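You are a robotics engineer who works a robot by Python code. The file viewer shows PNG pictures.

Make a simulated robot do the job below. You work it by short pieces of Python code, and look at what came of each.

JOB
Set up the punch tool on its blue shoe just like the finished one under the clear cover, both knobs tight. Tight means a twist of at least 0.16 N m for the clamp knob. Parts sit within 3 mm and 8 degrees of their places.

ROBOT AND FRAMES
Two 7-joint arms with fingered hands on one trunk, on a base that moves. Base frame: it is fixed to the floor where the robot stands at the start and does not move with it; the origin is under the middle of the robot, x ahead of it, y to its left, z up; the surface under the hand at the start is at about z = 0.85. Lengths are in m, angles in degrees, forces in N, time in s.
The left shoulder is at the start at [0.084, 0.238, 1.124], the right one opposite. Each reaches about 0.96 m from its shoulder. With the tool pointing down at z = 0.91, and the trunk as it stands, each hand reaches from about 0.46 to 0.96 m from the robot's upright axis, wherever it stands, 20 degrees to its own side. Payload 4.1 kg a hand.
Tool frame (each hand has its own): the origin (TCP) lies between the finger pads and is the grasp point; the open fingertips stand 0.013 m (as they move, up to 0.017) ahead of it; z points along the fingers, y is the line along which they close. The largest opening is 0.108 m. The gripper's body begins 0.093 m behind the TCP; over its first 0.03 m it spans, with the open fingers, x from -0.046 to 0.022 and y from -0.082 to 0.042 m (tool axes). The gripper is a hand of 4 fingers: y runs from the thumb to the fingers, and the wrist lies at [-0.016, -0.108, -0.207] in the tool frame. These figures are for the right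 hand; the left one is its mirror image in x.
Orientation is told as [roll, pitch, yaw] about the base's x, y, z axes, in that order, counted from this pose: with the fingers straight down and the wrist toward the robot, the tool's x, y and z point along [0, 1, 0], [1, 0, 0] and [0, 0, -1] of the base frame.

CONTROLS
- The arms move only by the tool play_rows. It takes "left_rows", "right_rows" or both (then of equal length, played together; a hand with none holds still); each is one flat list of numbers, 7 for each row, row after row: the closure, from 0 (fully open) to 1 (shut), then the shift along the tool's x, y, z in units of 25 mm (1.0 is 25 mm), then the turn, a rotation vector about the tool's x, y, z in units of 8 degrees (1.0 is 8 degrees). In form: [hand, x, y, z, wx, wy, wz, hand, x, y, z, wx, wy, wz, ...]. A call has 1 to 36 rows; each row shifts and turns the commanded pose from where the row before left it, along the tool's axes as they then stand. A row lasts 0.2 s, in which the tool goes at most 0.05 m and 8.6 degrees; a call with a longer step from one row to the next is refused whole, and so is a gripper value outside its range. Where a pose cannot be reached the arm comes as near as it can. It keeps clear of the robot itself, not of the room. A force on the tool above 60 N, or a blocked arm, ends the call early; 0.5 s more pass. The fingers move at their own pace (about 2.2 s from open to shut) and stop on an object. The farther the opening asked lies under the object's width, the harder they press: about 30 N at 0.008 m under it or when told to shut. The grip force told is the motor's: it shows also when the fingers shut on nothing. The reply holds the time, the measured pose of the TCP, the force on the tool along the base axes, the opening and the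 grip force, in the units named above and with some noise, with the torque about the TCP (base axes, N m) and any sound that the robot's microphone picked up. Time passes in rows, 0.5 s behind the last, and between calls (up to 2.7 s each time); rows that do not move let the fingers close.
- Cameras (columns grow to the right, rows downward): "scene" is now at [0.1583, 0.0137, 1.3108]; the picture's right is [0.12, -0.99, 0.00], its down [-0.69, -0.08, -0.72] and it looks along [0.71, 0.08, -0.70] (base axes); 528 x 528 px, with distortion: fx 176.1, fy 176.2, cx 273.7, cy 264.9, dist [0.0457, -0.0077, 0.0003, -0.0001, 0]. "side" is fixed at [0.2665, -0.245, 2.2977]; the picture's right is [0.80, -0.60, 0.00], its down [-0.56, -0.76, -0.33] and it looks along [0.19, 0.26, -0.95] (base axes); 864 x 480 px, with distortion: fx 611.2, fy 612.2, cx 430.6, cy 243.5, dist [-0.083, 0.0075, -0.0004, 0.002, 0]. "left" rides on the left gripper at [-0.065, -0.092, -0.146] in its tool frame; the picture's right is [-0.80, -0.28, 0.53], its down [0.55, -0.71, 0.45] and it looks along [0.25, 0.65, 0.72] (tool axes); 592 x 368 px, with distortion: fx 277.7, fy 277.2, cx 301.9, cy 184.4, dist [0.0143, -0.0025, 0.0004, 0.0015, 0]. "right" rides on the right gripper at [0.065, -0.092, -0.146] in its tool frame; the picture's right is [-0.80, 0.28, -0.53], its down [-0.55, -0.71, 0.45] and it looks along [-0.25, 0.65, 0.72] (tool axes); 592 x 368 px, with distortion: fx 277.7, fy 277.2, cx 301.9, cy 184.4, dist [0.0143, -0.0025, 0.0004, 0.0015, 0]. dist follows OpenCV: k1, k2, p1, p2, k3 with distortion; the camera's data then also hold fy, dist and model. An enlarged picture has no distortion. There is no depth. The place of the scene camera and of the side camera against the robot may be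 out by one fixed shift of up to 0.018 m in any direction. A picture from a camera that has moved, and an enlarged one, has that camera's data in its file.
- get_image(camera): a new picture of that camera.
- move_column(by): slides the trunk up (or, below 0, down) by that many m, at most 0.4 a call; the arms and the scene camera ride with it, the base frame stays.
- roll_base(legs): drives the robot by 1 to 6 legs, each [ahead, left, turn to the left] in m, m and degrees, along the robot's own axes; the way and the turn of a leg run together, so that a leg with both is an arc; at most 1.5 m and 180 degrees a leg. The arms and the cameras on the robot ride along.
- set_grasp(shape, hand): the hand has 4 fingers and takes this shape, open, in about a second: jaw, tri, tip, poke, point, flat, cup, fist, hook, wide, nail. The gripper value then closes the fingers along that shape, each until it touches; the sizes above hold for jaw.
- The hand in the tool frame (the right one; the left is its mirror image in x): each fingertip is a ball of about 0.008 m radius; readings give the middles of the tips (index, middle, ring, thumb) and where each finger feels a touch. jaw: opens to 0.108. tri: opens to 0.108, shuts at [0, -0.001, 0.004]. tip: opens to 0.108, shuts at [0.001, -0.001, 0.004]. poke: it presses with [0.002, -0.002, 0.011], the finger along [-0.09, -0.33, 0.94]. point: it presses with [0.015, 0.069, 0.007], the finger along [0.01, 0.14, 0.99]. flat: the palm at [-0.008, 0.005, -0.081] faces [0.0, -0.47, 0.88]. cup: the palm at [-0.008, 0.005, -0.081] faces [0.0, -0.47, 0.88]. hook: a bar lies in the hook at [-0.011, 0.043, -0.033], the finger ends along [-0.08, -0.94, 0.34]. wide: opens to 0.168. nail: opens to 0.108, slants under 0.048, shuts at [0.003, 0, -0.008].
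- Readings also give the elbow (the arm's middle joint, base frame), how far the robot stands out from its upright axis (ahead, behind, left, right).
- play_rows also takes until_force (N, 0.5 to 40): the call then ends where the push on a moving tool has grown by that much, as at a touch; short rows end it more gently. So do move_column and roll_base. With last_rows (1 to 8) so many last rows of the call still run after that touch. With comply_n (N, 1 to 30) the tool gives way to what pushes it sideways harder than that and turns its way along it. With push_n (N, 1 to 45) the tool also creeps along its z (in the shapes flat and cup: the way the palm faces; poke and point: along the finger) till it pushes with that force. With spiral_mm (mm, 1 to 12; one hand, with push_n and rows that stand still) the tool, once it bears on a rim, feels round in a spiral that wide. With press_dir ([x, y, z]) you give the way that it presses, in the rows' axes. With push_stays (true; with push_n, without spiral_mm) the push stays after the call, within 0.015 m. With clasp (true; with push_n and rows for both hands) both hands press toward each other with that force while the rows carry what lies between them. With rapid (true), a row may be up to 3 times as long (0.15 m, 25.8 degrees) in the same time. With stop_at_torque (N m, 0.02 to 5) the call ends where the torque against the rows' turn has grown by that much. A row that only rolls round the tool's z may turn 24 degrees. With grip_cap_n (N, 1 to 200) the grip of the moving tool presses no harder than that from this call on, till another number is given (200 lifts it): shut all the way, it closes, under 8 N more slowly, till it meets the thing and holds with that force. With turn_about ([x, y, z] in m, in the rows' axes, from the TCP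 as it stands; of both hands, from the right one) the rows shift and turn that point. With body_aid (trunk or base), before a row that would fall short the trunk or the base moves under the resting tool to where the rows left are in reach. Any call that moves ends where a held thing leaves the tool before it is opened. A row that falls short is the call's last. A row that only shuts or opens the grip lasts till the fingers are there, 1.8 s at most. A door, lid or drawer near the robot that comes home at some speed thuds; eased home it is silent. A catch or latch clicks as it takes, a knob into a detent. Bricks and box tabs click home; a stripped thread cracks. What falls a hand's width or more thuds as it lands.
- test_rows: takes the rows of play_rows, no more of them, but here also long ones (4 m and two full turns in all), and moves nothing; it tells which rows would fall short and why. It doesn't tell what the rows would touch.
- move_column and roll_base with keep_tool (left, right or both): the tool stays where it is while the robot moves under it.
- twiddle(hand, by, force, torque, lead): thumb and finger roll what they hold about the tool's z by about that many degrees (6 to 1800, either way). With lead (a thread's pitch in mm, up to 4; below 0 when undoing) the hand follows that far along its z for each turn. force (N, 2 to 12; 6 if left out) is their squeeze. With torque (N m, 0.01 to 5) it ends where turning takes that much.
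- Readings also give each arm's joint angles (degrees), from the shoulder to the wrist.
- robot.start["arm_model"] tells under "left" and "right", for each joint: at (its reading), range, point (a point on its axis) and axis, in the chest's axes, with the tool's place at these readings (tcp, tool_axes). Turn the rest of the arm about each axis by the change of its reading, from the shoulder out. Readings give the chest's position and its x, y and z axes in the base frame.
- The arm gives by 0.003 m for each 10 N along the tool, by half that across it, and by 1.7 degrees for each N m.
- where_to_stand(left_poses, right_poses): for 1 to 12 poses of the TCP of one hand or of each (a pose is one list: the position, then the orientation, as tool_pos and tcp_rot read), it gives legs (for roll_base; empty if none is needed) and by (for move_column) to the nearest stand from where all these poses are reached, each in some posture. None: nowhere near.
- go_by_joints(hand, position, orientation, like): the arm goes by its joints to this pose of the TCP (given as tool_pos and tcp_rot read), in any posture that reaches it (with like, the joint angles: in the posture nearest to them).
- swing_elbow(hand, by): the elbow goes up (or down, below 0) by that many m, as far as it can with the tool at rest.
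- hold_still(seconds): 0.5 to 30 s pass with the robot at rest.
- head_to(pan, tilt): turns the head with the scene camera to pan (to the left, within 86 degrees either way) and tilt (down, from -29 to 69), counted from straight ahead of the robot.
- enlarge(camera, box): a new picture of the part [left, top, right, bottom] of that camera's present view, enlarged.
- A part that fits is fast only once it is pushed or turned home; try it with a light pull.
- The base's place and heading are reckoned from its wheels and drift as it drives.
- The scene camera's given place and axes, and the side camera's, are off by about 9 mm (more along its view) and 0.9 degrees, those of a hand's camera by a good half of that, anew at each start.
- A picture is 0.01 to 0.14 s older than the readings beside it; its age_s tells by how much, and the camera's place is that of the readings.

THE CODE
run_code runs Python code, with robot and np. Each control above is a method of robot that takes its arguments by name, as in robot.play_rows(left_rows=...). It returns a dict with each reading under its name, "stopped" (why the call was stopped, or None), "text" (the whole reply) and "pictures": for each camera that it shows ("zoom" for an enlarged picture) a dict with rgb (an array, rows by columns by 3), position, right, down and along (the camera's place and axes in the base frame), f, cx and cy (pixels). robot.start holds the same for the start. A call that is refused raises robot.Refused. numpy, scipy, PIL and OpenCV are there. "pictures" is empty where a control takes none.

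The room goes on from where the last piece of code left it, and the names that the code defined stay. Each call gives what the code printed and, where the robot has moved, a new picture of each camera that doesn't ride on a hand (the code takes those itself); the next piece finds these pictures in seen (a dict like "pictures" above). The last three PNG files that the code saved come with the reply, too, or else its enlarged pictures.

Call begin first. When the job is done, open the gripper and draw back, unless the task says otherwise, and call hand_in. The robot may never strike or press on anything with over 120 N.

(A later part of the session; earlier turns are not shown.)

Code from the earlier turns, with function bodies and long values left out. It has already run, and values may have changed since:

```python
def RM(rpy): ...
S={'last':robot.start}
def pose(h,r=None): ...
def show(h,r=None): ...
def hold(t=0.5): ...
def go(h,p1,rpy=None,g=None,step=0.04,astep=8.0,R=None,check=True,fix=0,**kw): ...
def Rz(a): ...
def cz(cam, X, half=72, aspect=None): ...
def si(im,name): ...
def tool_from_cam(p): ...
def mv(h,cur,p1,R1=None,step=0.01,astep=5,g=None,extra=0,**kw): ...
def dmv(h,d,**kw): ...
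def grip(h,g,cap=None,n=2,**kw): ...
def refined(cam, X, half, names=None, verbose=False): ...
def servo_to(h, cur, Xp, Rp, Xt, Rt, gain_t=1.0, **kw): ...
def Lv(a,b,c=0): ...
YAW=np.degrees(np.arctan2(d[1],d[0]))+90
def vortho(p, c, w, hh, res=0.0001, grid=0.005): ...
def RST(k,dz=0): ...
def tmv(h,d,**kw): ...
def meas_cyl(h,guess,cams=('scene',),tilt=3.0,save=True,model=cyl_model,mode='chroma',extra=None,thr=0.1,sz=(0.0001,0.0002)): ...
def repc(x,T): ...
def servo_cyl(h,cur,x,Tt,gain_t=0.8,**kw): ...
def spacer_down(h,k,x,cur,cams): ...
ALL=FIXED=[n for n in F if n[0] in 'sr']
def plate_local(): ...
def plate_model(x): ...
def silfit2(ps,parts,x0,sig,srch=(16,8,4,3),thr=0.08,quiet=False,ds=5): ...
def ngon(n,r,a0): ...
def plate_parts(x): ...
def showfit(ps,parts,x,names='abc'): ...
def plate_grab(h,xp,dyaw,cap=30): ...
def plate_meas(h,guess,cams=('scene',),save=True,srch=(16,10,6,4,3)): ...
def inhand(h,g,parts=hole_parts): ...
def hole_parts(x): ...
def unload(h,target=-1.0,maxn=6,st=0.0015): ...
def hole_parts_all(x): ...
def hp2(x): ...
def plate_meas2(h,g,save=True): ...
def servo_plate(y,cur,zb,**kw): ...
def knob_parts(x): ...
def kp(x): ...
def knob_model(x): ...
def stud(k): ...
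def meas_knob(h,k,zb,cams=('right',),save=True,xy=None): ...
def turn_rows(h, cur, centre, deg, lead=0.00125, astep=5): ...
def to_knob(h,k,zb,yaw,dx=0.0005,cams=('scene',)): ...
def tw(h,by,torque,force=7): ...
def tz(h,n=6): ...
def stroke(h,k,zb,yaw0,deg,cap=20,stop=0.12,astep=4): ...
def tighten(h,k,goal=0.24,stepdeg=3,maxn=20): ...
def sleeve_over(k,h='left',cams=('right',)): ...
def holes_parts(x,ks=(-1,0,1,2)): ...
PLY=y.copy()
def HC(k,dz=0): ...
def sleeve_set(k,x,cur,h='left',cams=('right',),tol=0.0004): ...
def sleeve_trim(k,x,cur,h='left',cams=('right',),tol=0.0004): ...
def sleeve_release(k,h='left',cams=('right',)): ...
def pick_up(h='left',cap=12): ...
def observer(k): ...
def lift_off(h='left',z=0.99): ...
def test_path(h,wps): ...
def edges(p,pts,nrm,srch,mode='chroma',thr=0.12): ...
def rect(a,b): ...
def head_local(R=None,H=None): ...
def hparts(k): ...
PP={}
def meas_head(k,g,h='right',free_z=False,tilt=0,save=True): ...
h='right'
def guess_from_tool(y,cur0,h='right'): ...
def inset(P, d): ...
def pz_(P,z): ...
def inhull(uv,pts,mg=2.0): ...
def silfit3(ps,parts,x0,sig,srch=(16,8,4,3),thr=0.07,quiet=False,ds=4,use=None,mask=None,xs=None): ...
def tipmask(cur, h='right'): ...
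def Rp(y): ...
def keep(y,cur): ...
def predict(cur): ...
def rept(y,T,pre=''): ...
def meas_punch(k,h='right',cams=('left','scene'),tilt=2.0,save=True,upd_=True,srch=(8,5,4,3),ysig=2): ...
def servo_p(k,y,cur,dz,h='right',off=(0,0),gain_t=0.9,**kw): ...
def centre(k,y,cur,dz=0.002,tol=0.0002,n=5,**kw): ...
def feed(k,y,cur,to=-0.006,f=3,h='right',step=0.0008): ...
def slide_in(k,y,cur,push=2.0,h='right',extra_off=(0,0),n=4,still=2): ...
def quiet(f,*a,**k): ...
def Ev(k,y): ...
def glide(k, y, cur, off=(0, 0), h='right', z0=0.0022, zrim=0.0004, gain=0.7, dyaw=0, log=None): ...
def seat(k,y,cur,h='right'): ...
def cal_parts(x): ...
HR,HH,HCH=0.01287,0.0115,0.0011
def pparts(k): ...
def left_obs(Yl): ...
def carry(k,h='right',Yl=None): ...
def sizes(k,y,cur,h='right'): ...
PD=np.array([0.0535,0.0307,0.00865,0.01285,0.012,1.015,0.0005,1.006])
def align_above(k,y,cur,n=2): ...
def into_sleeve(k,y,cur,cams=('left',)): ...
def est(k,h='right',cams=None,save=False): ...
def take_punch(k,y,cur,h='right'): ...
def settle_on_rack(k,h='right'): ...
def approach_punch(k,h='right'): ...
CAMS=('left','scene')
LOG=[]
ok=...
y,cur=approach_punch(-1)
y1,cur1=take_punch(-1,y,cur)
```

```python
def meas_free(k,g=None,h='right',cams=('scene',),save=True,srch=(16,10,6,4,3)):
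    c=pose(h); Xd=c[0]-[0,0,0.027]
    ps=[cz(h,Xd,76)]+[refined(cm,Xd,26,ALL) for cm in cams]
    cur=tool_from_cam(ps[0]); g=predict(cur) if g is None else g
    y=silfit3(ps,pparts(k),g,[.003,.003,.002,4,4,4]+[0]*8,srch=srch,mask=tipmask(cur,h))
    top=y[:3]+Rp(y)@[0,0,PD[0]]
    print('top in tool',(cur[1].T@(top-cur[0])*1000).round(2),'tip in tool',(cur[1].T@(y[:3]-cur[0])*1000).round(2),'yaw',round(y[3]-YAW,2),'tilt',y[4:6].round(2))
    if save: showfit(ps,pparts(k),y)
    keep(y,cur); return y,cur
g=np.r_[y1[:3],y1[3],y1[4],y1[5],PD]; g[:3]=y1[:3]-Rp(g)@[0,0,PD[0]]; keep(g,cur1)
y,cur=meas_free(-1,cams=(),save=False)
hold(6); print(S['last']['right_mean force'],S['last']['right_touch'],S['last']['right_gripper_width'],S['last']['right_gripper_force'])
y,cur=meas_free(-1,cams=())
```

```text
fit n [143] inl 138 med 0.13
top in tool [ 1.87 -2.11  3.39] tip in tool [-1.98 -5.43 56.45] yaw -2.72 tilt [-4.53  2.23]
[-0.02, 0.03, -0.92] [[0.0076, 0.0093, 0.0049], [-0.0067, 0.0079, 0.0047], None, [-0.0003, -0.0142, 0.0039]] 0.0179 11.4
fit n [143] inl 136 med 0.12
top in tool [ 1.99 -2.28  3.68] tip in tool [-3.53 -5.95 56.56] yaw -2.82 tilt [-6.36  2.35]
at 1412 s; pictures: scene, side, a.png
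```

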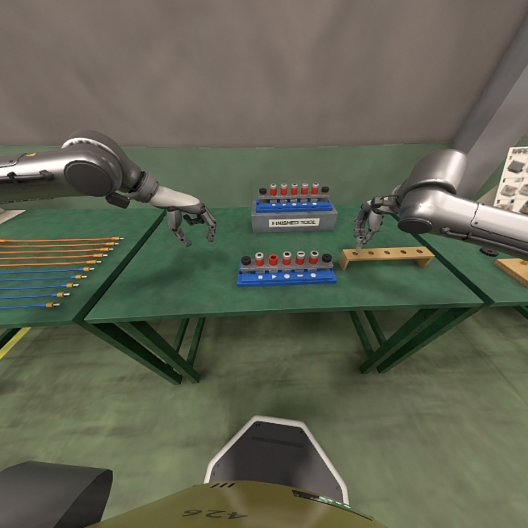

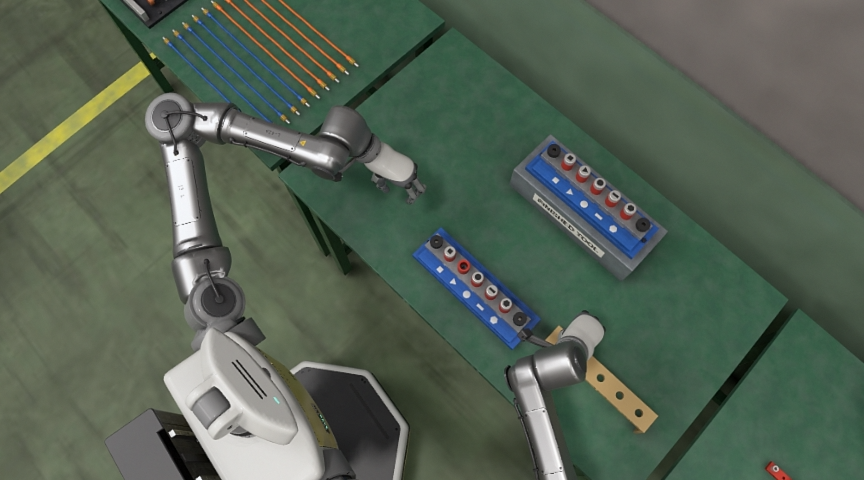

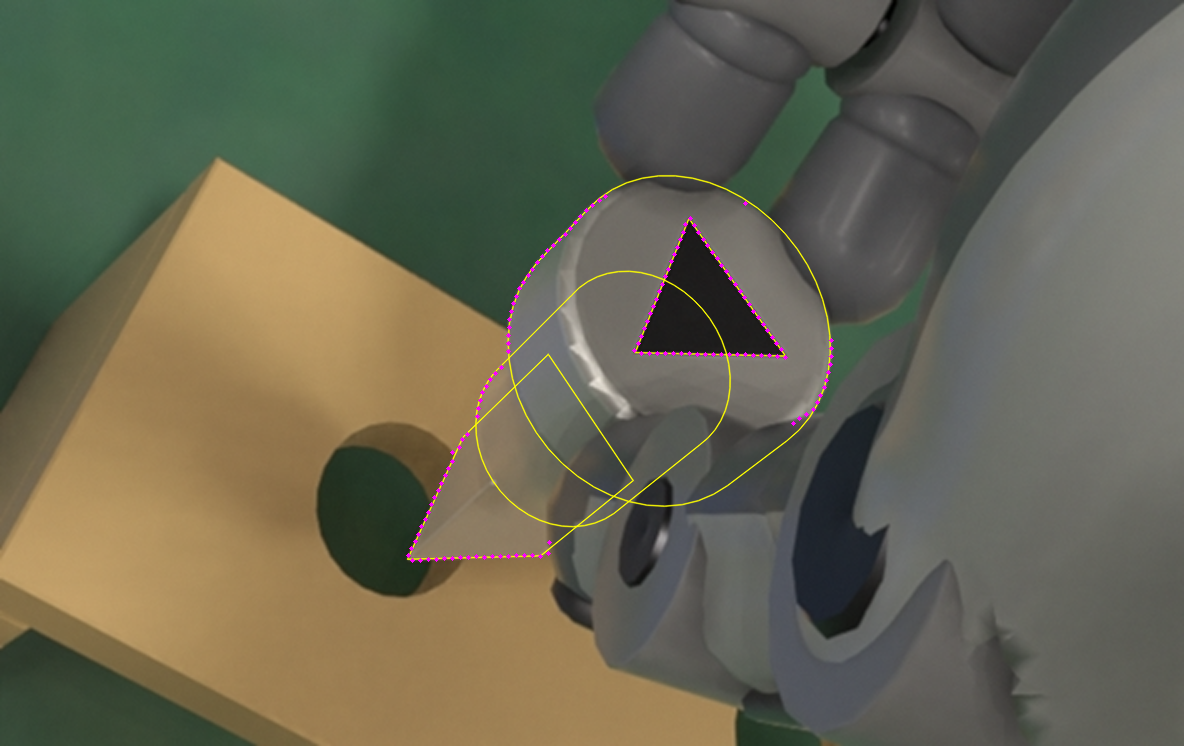

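```python
ZRK=0.9087
def rack_hole(p,X):
    f=lambda x:[(pz_(ngon(48,x[3],0),0)+x[:3],'any')]
    xh=silfit2([p],f,np.r_[X[0],X[1],ZRK,0.0092],[.002,.002,0,.0003],srch=(10,6,4),ds=4,thr=0.05,quiet=True); return xh
p=cz(h,pose(h)[0]-[0,0,0.027],76); y,cur=meas_free(-1,cams=(),save=False,srch=(8,4,3))
xh=rack_hole(p,PP[-1]); print('hole',xh,(xh[:2]-PP[-1][:2])*1000, 'tip over hole',(y[:3]-xh[:3])*1000)
Xh=np.r_[0.5*(xh[:2]+PP[-1][:2]),ZRK] if np.linalg.norm(xh[:2]-PP[-1][:2])<0.002 else np.r_[PP[-1][:2],ZRK]
r=servo_to(h,cur,y[:3],Rp(y),Xh+[0,0,0.004],Rz(YAW),gain_t=1.0,step=0.004,until_force=3); print(r['stopped'])
y,cur=meas_free(-1,cams=(),save=False,srch=(10,6,4,3)); print('tip over hole',(y[:3]-Xh)*1000)
r=servo_to(h,cur,y[:3],Rp(y),Xh+[0,0,-0.015],Rz(YAW),gain_t=0.8,step=0.003,until_force=3); print(r['stopped']); show(h)
c=pose(h); si(cz(h,c[0]-[0,0,0.02],76)['rgb'],'a.png'); si(vortho(cz('scene',c[0]+[0,0,-0.03],26),c[0]+[0,0,-0.035],0.07,0.08),'b.png')
```

```text
fit n [143] inl 136 med 0.12
top in tool [ 2.   -2.29  3.67] tip in tool [-3.53 -5.95 56.55] yaw -2.82 tilt [-6.37  2.35]
hole [ 0.6524 -0.2186  0.9087  0.0091] [-1.064   0.4534] tip over hole [-2.3896 -3.7523 13.4538]
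None
fit n [143] inl 138 med 0.11
top in tool [ 2.02 -2.41  3.74] tip in tool [-3.85 -6.2  56.58] yaw -0.38 tilt [-0.56  0.08]
tip over hole [-0.7508 -1.873   4.6862]
None
right pos [0.6553, -0.2186, 0.9519] rot [6.1, -3.7, 11.0] F [0.2, -0.6, -0.9] T [-0.03, -0.02, 0.02] w 0.0182 gf 12.2 stopped: None
at 1415 s; pictures: scene, side, a.png, b.png
```

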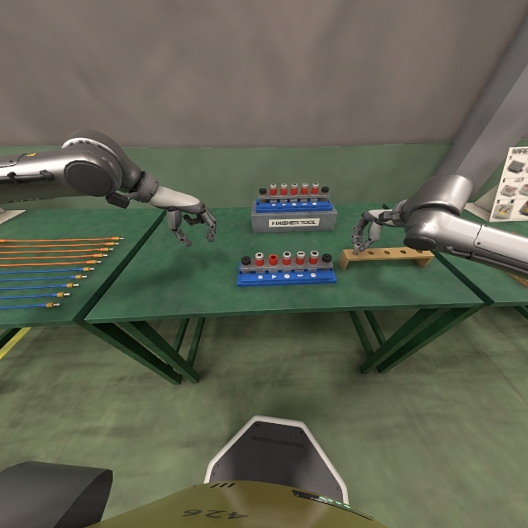

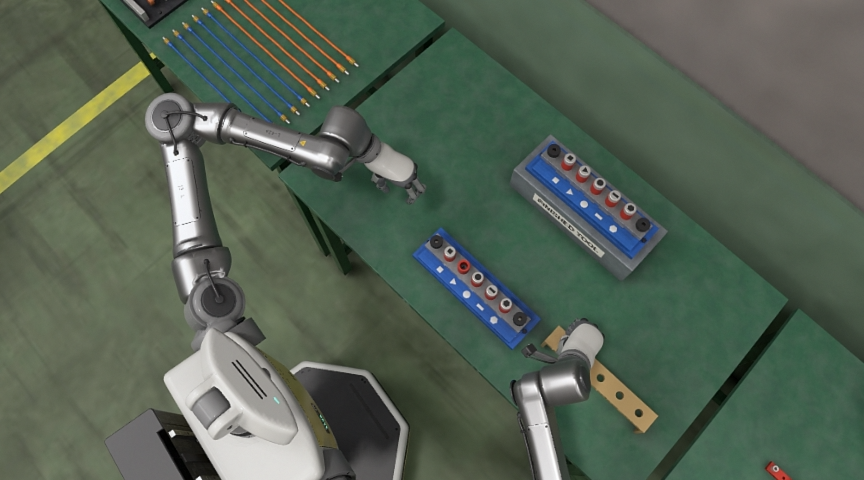

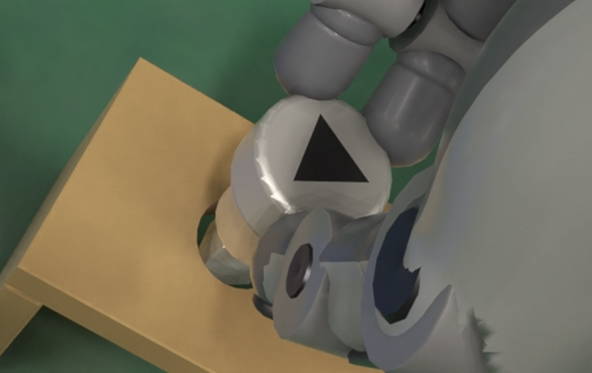

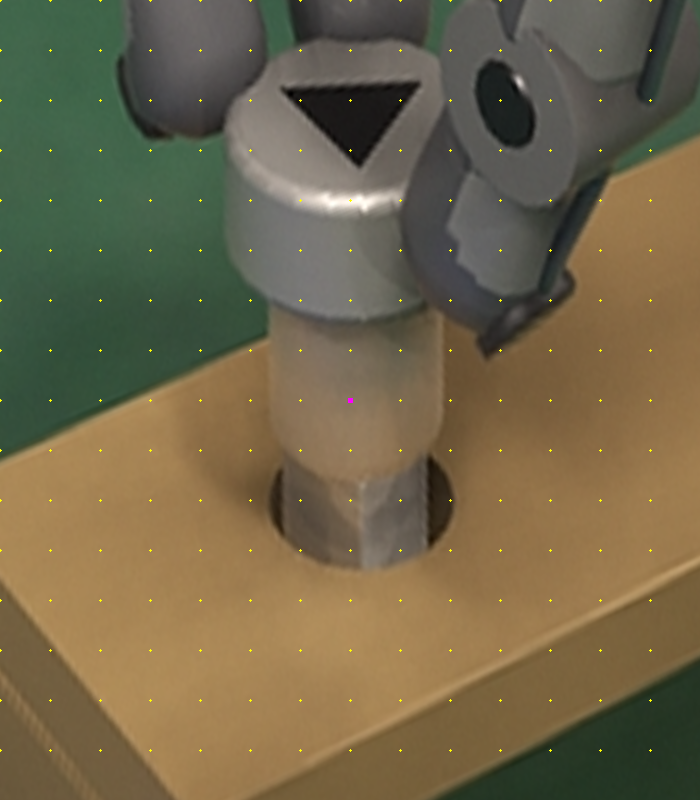

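```python
y,cur=meas_head(-1,np.r_[predict(pose(h))[:3]+Rp(predict(pose(h)))@[0,0,PD[0]],YAW,0,0,1,HR,HH],free_z=True,save=False)
d=np.r_[(Xh[:2]-y[:2])*0.6,0.9195-y[2]]; print(d*1000)
r=mv(h,cur,cur[0]+d,step=0.002,until_force=3); print(r['stopped']); show(h); print(S['last'].get('right_touch'))
c=pose(h); si(vortho(cz('scene',c[0]+[0,0,-0.01],26),c[0]+[0,0,-0.015],0.07,0.06),'b.png'); si(cz(h,c[0]-[0,0,0.01],66)['rgb'],'a.png')
```

```text
fit n [156] inl 137 med 0.31
top in tool [ 2.17 -2.57  3.5 ] yaw 0.15 tilt [0. 0.]
[  0.0059  -0.8735 -28.3393]
stopped in row 15 (right hand): the force on the tool changed by as much as was asked; the commanded pose now lies on the row's line, as far along as the tool got
right pos [0.6559, -0.2196, 0.9249] rot [6.1, -3.7, 11.0] F [-0.2, -0.9, -1.0] T [-0.04, 0.01, 0.02] w 0.0177 gf 12.3 stopped: stopped in row 15 (right hand): the force on the tool changed by as much as was asked; the commanded pose now lies on the row's line, as far along as the tool got
[[0.0058, 0.0095, 0.0047], [-0.0057, 0.0073, 0.0061], None, [-0.0009, -0.016, 0.0041]]
at 1419 s; pictures: scene, side, b.png, a.png
```

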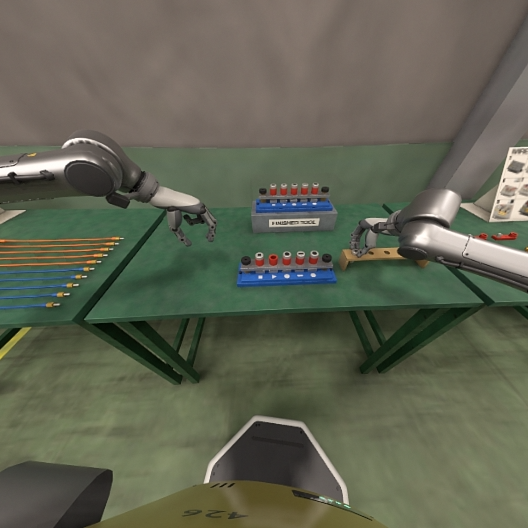

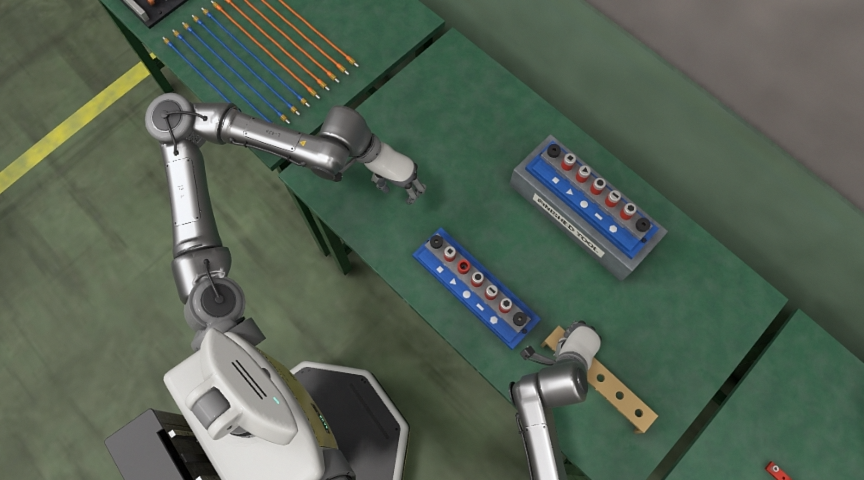

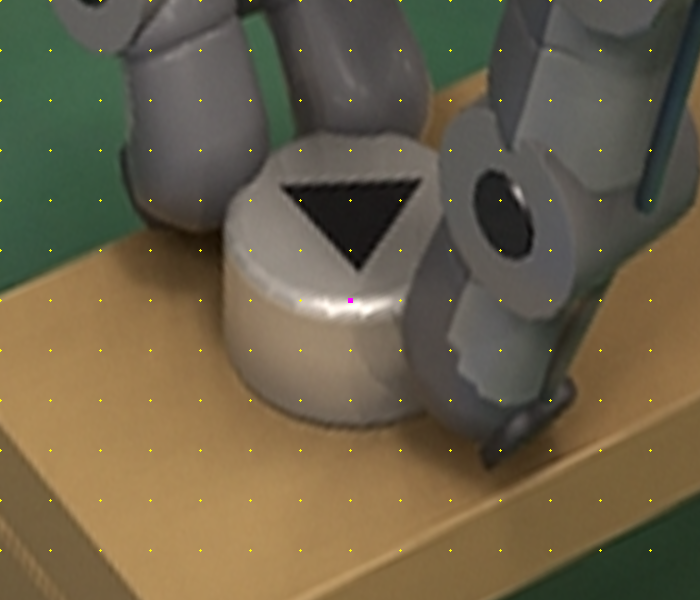

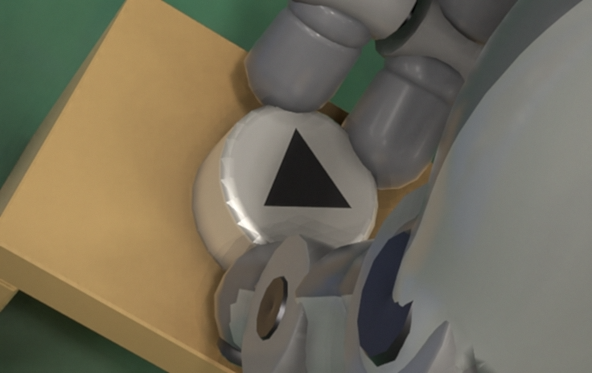

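```python
grip(h,0.69,n=3); show(h)
dmv(h,[0,0,0.016],step=0.004)
Rg=Rz(YAW)@RM([0,0.4,0])
k=-1; o=Lv(0.0015,-0.0005,0)
go(h,PP[k][:3]+[0,0,0.016]+o,R=Rg,step=0.004,astep=3)
y,cur=meas_head(k,PP[k],save=False)
r=mv(h,cur,y[:3]+[0,0,0.006]+o,Rg,step=0.003,until_force=4); print(r['stopped'])
y,cur=meas_head(k,y,save=False)
grip(h,0.74,n=3)
r=mv(h,cur,y[:3]+[0,0,-0.003]+o,Rg,step=0.0008,until_force=3); print(bool(r['stopped'])); show(h); print(S['last'].get(h+'_touch'))
y,cur=meas_head(k,y)
```

```text
right pos [0.6556, -0.2197, 0.925] rot [6.1, -3.7, 11.0] F [-1.4, 0.2, 0.1] T [-0.04, 0.05, 0.01] w 0.0329 gf 0.1 stopped: None
fit n [196] inl 186 med 0.25
top in tool [ 0.77 -1.6  16.08] yaw 0.78 tilt [0. 0.]
None
fit n [211] inl 202 med 0.29
top in tool [ 0.44 -0.68  5.76] yaw 0.91 tilt [0. 0.]
True
right pos [0.655, -0.2186, 0.9239] rot [-0.2, 0.7, 8.7] F [0.4, -1.1, 0.4] T [0.03, -0.03, -0.01] w 0.0298 gf 0.2 stopped: stopped in row 8 (right hand): the force on the tool changed by as much as was asked; the commanded pose now lies on the row's line, as far along as the tool got
[[0.013, 0.0223, 0.0135], None, None, [-0.0003, -0.0132, 0.0034]]
fit n [198] inl 187 med 0.29
top in tool [ 0.42 -1.79  2.12] yaw 0.75 tilt [0. 0.]
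at 1428 s; pictures: scene, side, a.png
```

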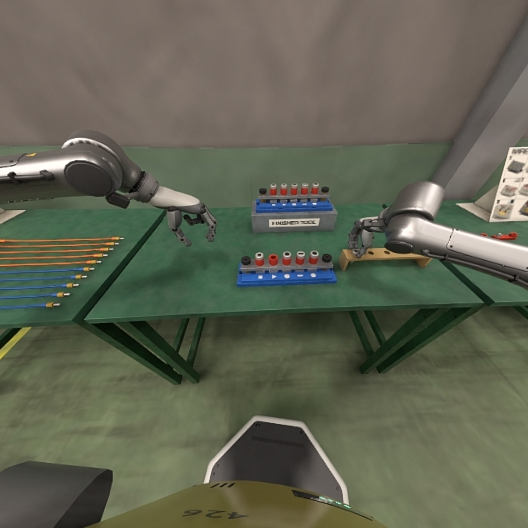

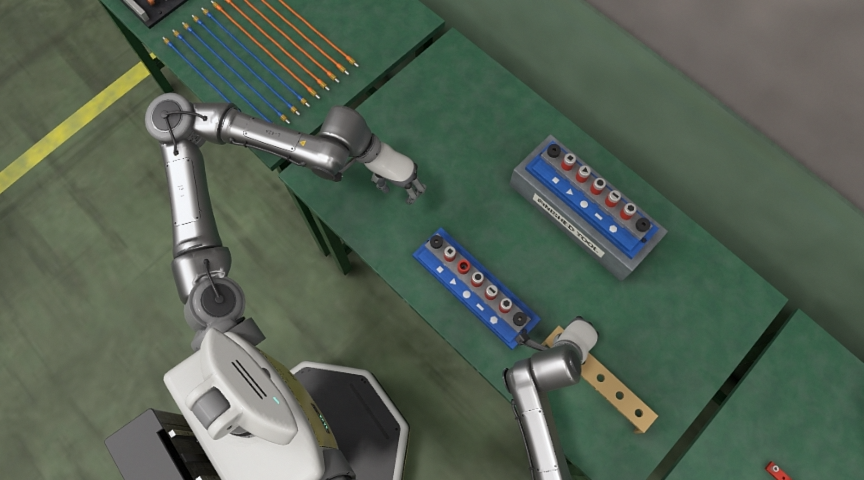

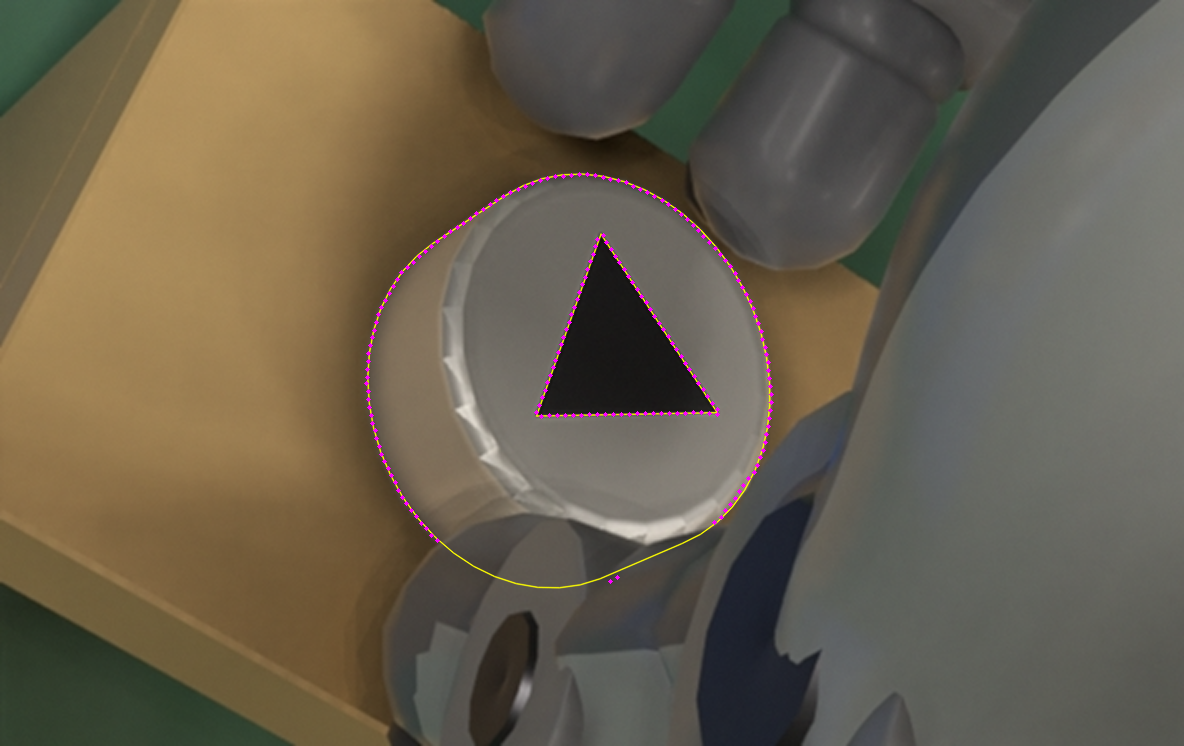

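```python
mv(h,cur,cur[0]+[0,0,-0.0008],step=0.0008,extra=1); show(h); print(S['last'].get(h+'_touch'))
grip(h,1.0,cap=12); grip(h,1.0,n=4); show(h); print(S['last'].get(h+'_touch'))
dmv(h,[0,0,0.008],step=0.002); hold(1); show(h)
y1,cur1=meas_head(k,guess_from_tool(y,cur),free_z=True,tilt=2,save=False)
hold(6); print(S['last'][h+'_mean force'],S['last'].get(h+'_touch'),S['last'][h+'_gripper_width'],S['last'][h+'_gripper_force'])
y1,cur1=meas_head(k,y1,free_z=True,tilt=2)
```

```text
right pos [0.6553, -0.2188, 0.9235] rot [-0.1, 0.6, 8.6] F [-0.1, -0.5, 2.5] T [-0.05, 0.04, -0.02] w 0.0305 gf 1.0 stopped: None
[[0.0121, 0.0227, 0.0129], None, None, [0.0021, -0.0257, 0.0114]]
right pos [0.6535, -0.2189, 0.9227] rot [-0.2, 0.8, 8.7] F [-5.3, -1.3, 1.9] T [-0.01, 0.05, 0.03] w 0.0234 gf 11.9 stopped: None
[[0.0044, 0.0125, 0.0028], [-0.0069, 0.0117, 0.0032], None, [0.0007, -0.0133, 0.0031]]
right pos [0.6537, -0.2197, 0.9293] rot [-0.2, 0.9, 8.7] F [-3.0, -0.6, -1.2] T [-0.03, 0.04, -0.02] w 0.0229 gf 12.2 stopped: None
fit n [136] inl 132 med 0.2
top in tool [1.48 0.07 0.89] yaw -2.16 tilt [-0.87  7.31]
[-2.56, -0.43, -1.45] [[0.0058, 0.0125, 0.0042], [-0.0073, 0.0114, 0.0038], None, [0.0012, -0.0124, 0.0035]] 0.0217 12.2
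fit n [142] inl 133 med 0.23
top in tool [ 1.77 -0.49  1.27] yaw -1.55 tilt [-2.34  7.55]
at 1440 s; pictures: scene, side, a.png
```

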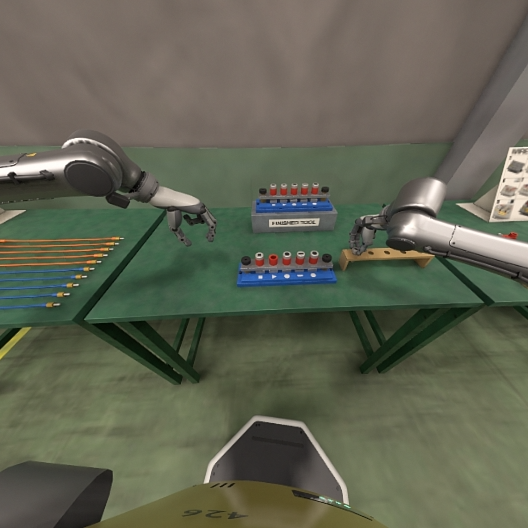

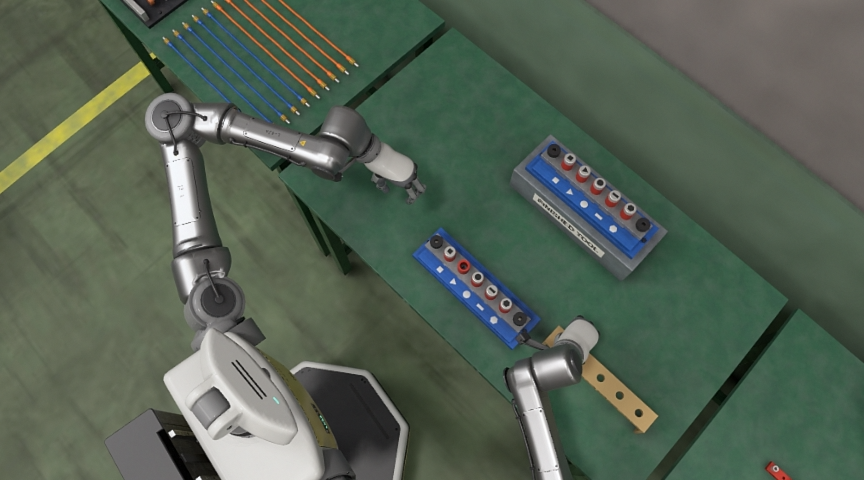

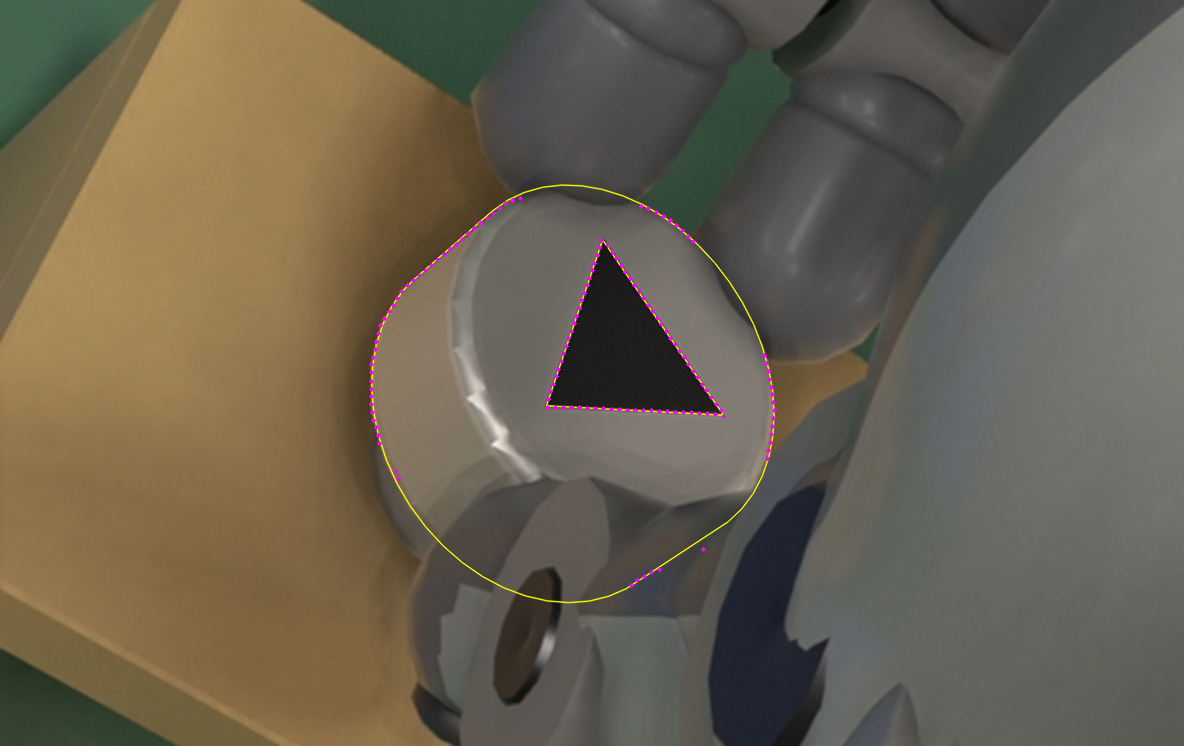

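```python
r=dmv(h,[0,0,-0.008],step=0.0015,until_force=3); print(r['stopped']); show(h)
grip(h,0.62,n=4); show(h)
dmv(h,[0,0,0.006],step=0.003)
Rg=Rz(YAW)@RM([0,0.1,0])
grip(h,0.735,n=4); show(h)
def circ(h='right'):
    t=np.array(S['last'][h+'_fingertips'])[[0,1,3],:2]
    A=2*(t[1:]-t[0]); b=(t[1:]**2).sum(1)-(t[0]**2).sum(); c=np.linalg.solve(A,b); return c,np.linalg.norm(t[0]-c)
print(S['last']['right_fingertips'],circ())
y,cur=meas_head(k,PP[k])
```

```text
stopped in row 6 (right hand): the force on the tool changed by as much as was asked; the commanded pose now lies on the row's line, as far along as the tool got
right pos [0.6547, -0.2198, 0.9238] rot [-0.1, 0.8, 8.6] F [-2.1, -1.7, 0.5] T [-0.03, 0.05, 0.0] w 0.0221 gf 12.1 stopped: stopped in row 6 (right hand): the force on the tool changed by as much as was asked; the commanded pose now lies on the row's line, as far along as the tool got
right pos [0.655, -0.2196, 0.9238] rot [-0.1, 0.8, 8.6] F [-0.4, 0.7, 0.4] T [0.01, 0.02, 0.0] w 0.0416 gf 0.0 stopped: None
right pos [0.6547, -0.2186, 0.9308] rot [-0.1, 0.8, 8.6] F [-0.4, -0.4, 0.3] T [-0.01, 0.0, 0.02] w 0.0277 gf 0.1 stopped: None
[[0.0091, 0.0224, 0.0034], [-0.0105, 0.0224, 0.0043], [-0.0266, -0.0081, -0.0593], [-0.0005, -0.023, 0.0031]] (array([-0.0007,  0.0008]), np.float64(0.023758110555166356))
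fit n [193] inl 191 med 0.24
top in tool [ 0.28 -0.71 10.26] yaw -0.16 tilt [0. 0.]
at 1446 s; pictures: scene, side, a.png
```

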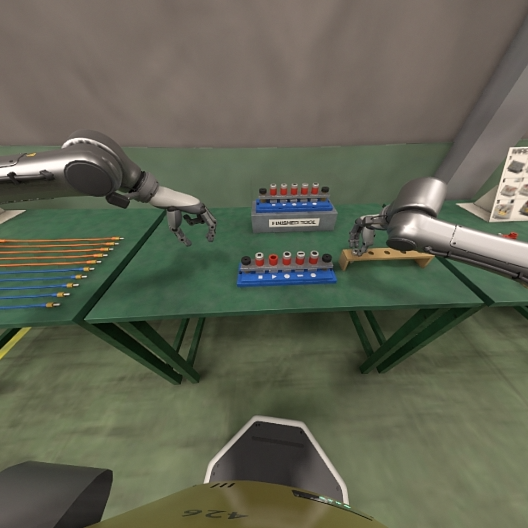

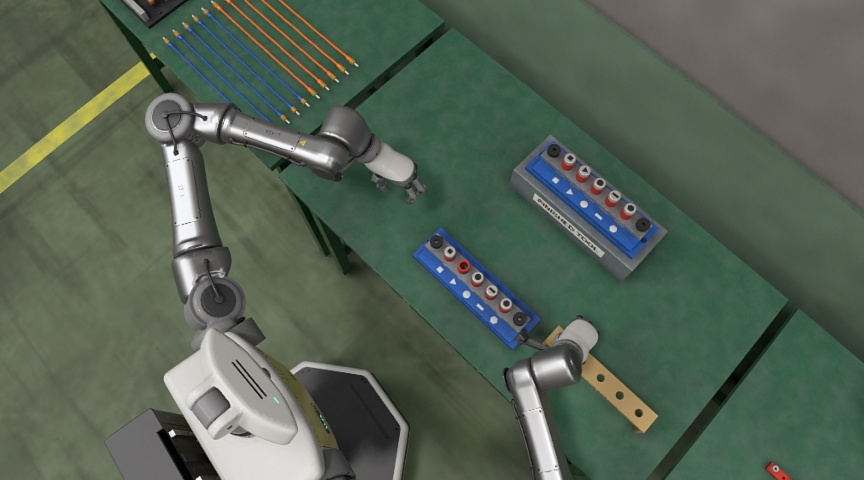

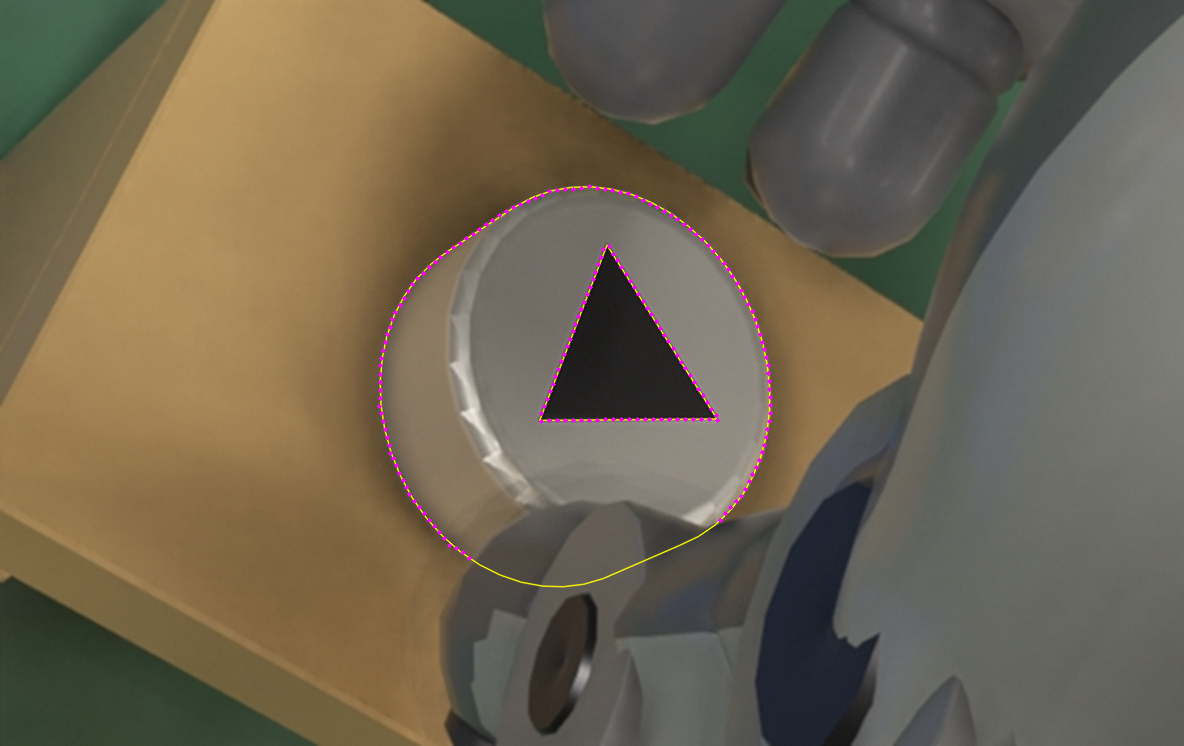

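```python
o=Lv(-0.0003,-0.0003,0)
mv(h,cur,y[:3]+[0,0,0.005]+o,Rg,step=0.002,extra=1)
y,cur=meas_head(k,y,save=False)
r=mv(h,cur,y[:3]+[0,0,-0.002]+o,Rg,step=0.0007,until_force=3); print(bool(r['stopped'])); show(h); print(S['last'].get(h+'_touch'))
y,cur=meas_head(k,y,save=False)
grip(h,1.0,cap=4); hold(1); show(h); print(S['last'][h+'_mean force'],S['last'].get(h+'_touch'))
y1,cur1=meas_head(k,y,free_z=True,tilt=2)
```

```text
fit n [200] inl 199 med 0.27
top in tool [ 0.48 -0.15  4.87] yaw -0.26 tilt [0. 0.]
True
right pos [0.6544, -0.219, 0.922] rot [0.2, -0.3, 8.6] F [0.4, 0.3, 0.1] T [0.01, 0.01, 0.02] w 0.0276 gf 0.0 stopped: stopped in row 7 (right hand): the force on the tool changed by as much as was asked; the commanded pose now lies on the row's line, as far along as the tool got
None
fit n [201] inl 192 med 0.27
top in tool [ 0.86 -1.01  2.29] yaw -0.13 tilt [0. 0.]
right pos [0.6541, -0.2192, 0.9222] rot [0.3, -0.3, 8.6] F [-1.9, -0.7, 0.7] T [0.0, 0.03, 0.05] w 0.0182 gf 4.3 stopped: None
[-1.13, -0.45, 0.37] [[0.0069, 0.0109, 0.0035], [-0.0062, 0.0101, 0.0033], None, [0.0013, -0.0145, 0.004]]
fit n [157] inl 150 med 0.13
top in tool [ 1.34 -0.96  2.26] yaw -0.13 tilt [-0.52 -0.23]
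at 1451 s; pictures: scene, side, a.png
```

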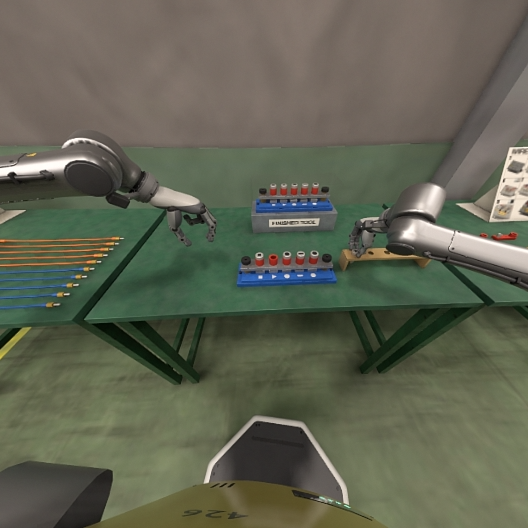

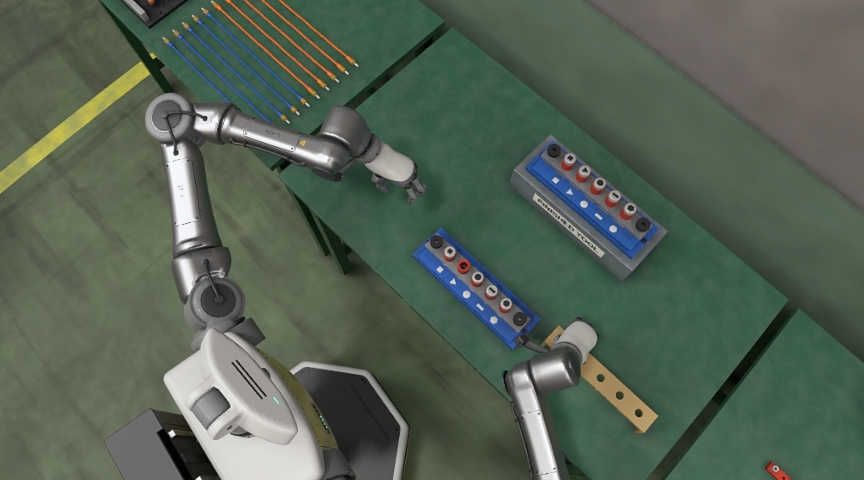

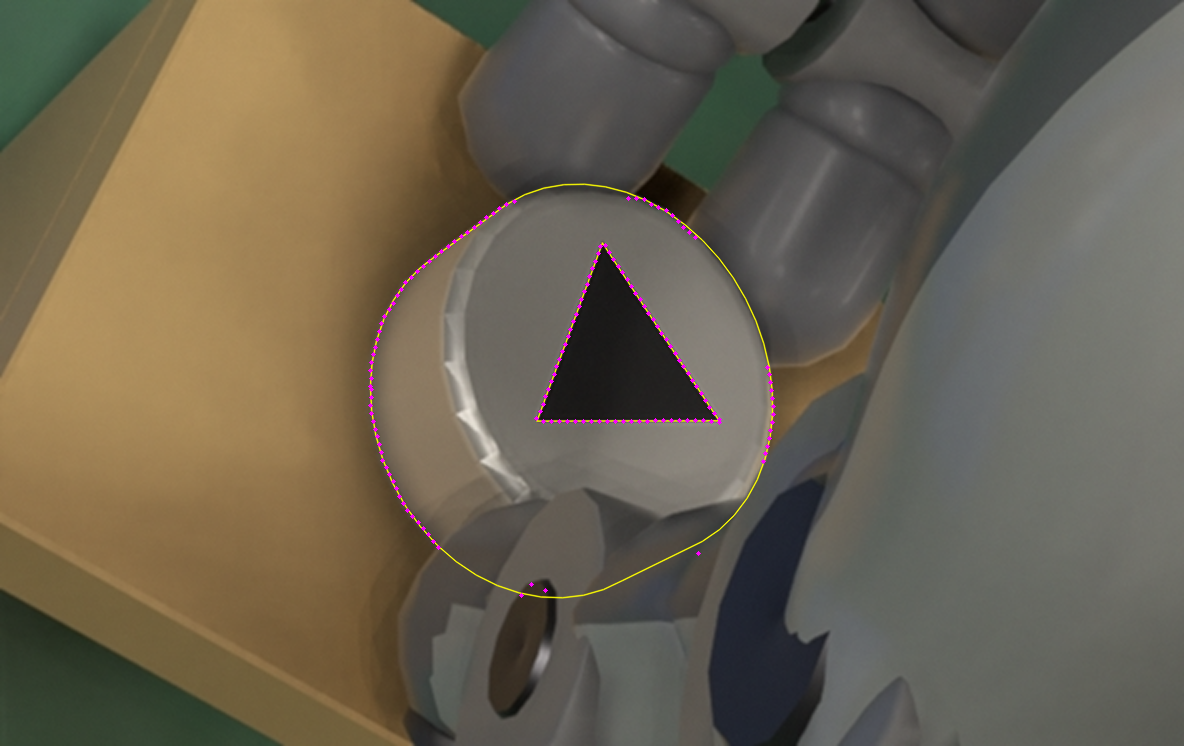

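```python
mv(h,cur1,cur1[0]+[-0.0002,0,-0.0016],step=0.0008,extra=3); show(h); print(S['last'].get(h+'_touch'))
grip(h,1.0,cap=12,n=4); show(h); print(S['last'].get(h+'_touch'))
y1,cur1=meas_head(k,y1,free_z=True,tilt=2,save=False)
dmv(h,[0,0,0.009],step=0.002); hold(1); show(h)
y1,cur1=meas_head(k,guess_from_tool(y1,cur1),free_z=True,tilt=2,save=False)
hold(6); print(S['last'][h+'_mean force'],S['last'].get(h+'_touch'),S['last'][h+'_gripper_width'],S['last'][h+'_gripper_force'])
y1,cur1=meas_head(k,y1,free_z=True,tilt=2)
```

```text
right pos [0.654, -0.2193, 0.9221] rot [0.3, -0.2, 8.6] F [-1.1, -1.2, 4.5] T [-0.02, 0.11, 0.04] w 0.0182 gf 3.6 stopped: None
[[0.0063, 0.0108, 0.0038], [-0.0068, 0.0099, 0.0043], None, [0.0017, -0.018, 0.008]]
right pos [0.654, -0.2192, 0.9217] rot [0.2, -0.3, 8.6] F [-1.5, -2.3, 3.8] T [-0.01, 0.03, -0.04] w 0.0185 gf 12.1 stopped: None
[[0.0063, 0.0108, 0.0049], [-0.0056, 0.0109, 0.0043], None, [0.001, -0.0149, 0.0038]]
fit n [152] inl 147 med 0.13
top in tool [ 1.39 -0.8   1.71] yaw -1.44 tilt [-0.59 -0.  ]
right pos [0.6537, -0.2199, 0.9308] rot [0.2, -0.3, 8.6] F [-1.0, 0.6, -1.8] T [0.02, 0.0, -0.03] w 0.0173 gf 11.9 stopped: None
fit n [141] inl 137 med 0.25
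top in tool [ 2.16 -1.3   0.64] yaw -2.14 tilt [-0.04  2.23]
[-0.41, -0.13, -0.82] [[0.007, 0.0122, 0.0046], [-0.0064, 0.0098, 0.0049], None, [0.0004, -0.0126, 0.0023]] 0.0162 12.5
fit n [141] inl 136 med 0.26
top in tool [ 2.13 -0.87  1.14] yaw -2.37 tilt [-1.18  2.87]
at 1462 s; pictures: scene, side, a.png
```

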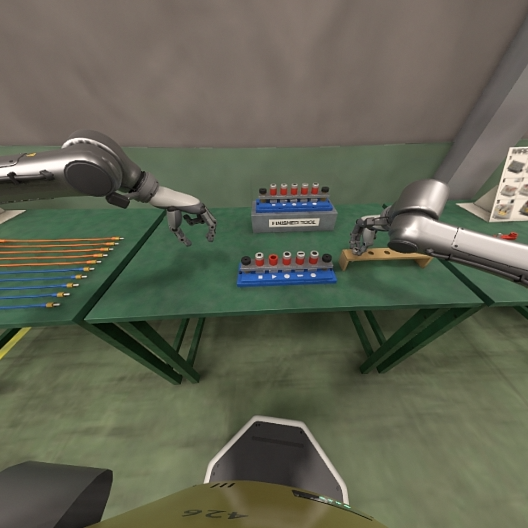

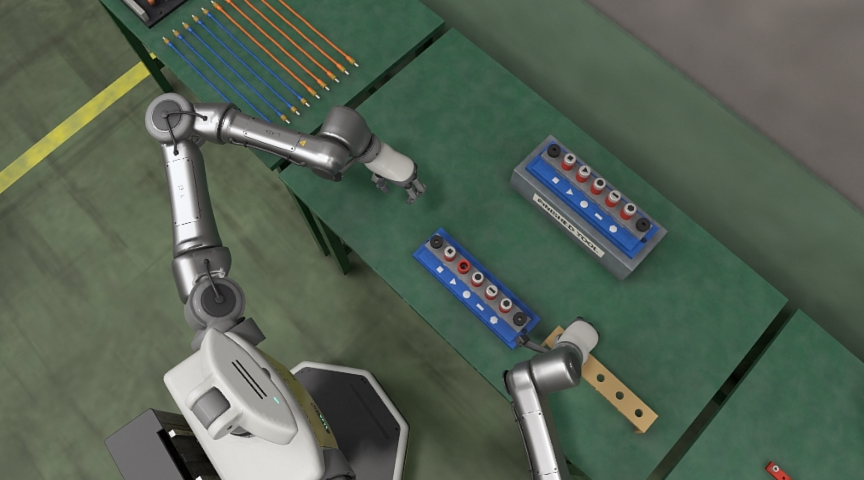

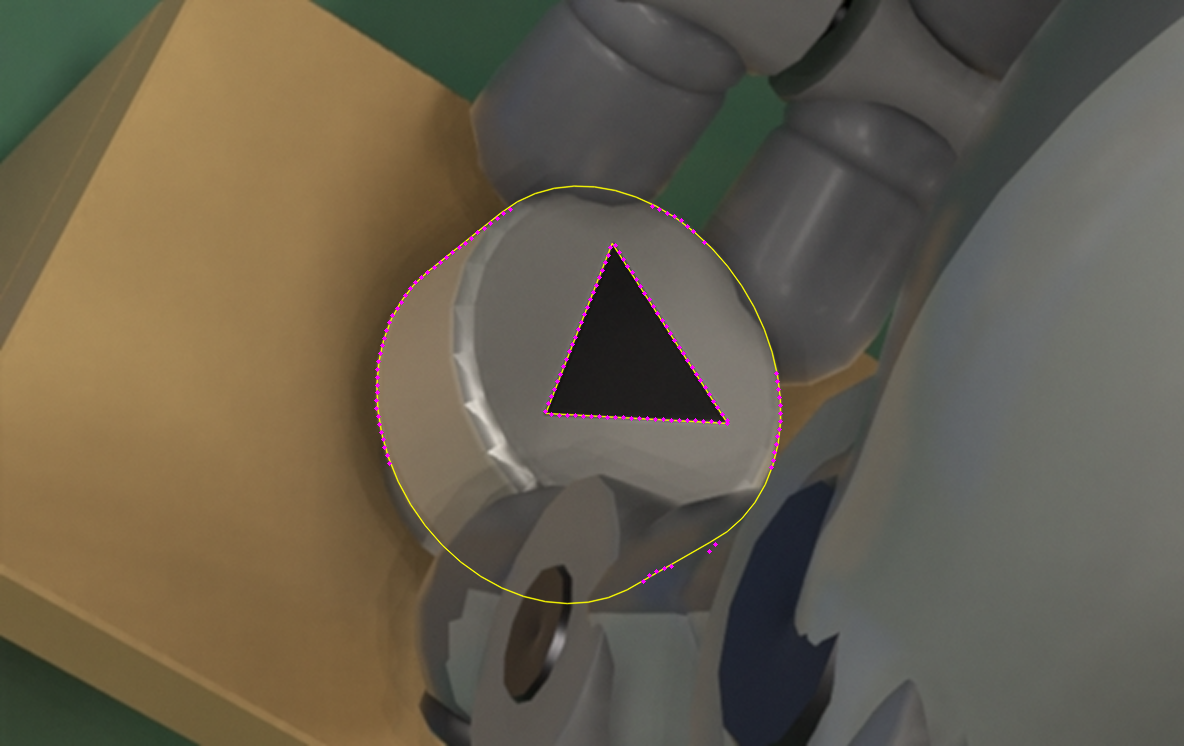

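```python
g=np.r_[y1[:3],y1[3],y1[4],y1[5],PD]; g[:3]=y1[:3]-Rp(g)@[0,0,PD[0]]; keep(g,cur1)
r=dmv(h,[0,0,0.042],step=0.003,until_force=4); print(r['stopped']); show(h)
y,cur=meas_free(-1,cams=(),save=False)
for i in range(2):
    hold(4); print(S['last']['right_mean force'],S['last']['right_touch'],S['last']['right_gripper_width'],S['last']['right_gripper_force'])
    y,cur=meas_free(-1,cams=(),srch=(8,4,3))
```

```text
None
right pos [0.6535, -0.2193, 0.9712] rot [0.3, -0.3, 8.6] F [-0.7, -0.1, -0.3] T [-0.01, 0.05, -0.02] w 0.016 gf 11.8 stopped: None
fit n [164] inl 147 med 0.16
top in tool [1.28 0.26 3.09] tip in tool [ 0.55 -1.57 56.35] yaw -2.49 tilt [-0.73  1.57]
[-0.05, -0.11, -0.93] [[0.0068, 0.0124, 0.0038], [-0.0067, 0.0088, 0.0046], None, [-0.0006, -0.014, 0.0031]] 0.0162 11.8
fit n [163] inl 146 med 0.17
top in tool [1.26 0.08 3.09] tip in tool [ 0.49 -1.64 56.36] yaw -2.45 tilt [-0.75  1.45]
[-0.02, 0.15, -1.16] [[0.0077, 0.0115, 0.0037], [-0.0078, 0.0104, 0.0037], None, [0.0001, -0.0133, 0.0037]] 0.0162 12.0
fit n [151] inl 142 med 0.13
top in tool [ 1.35 -0.23  2.83] tip in tool [ 0.51 -1.78 56.1 ] yaw -2.41 tilt [-0.9   1.25]
at 1473 s; pictures: scene, side, a.png
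```

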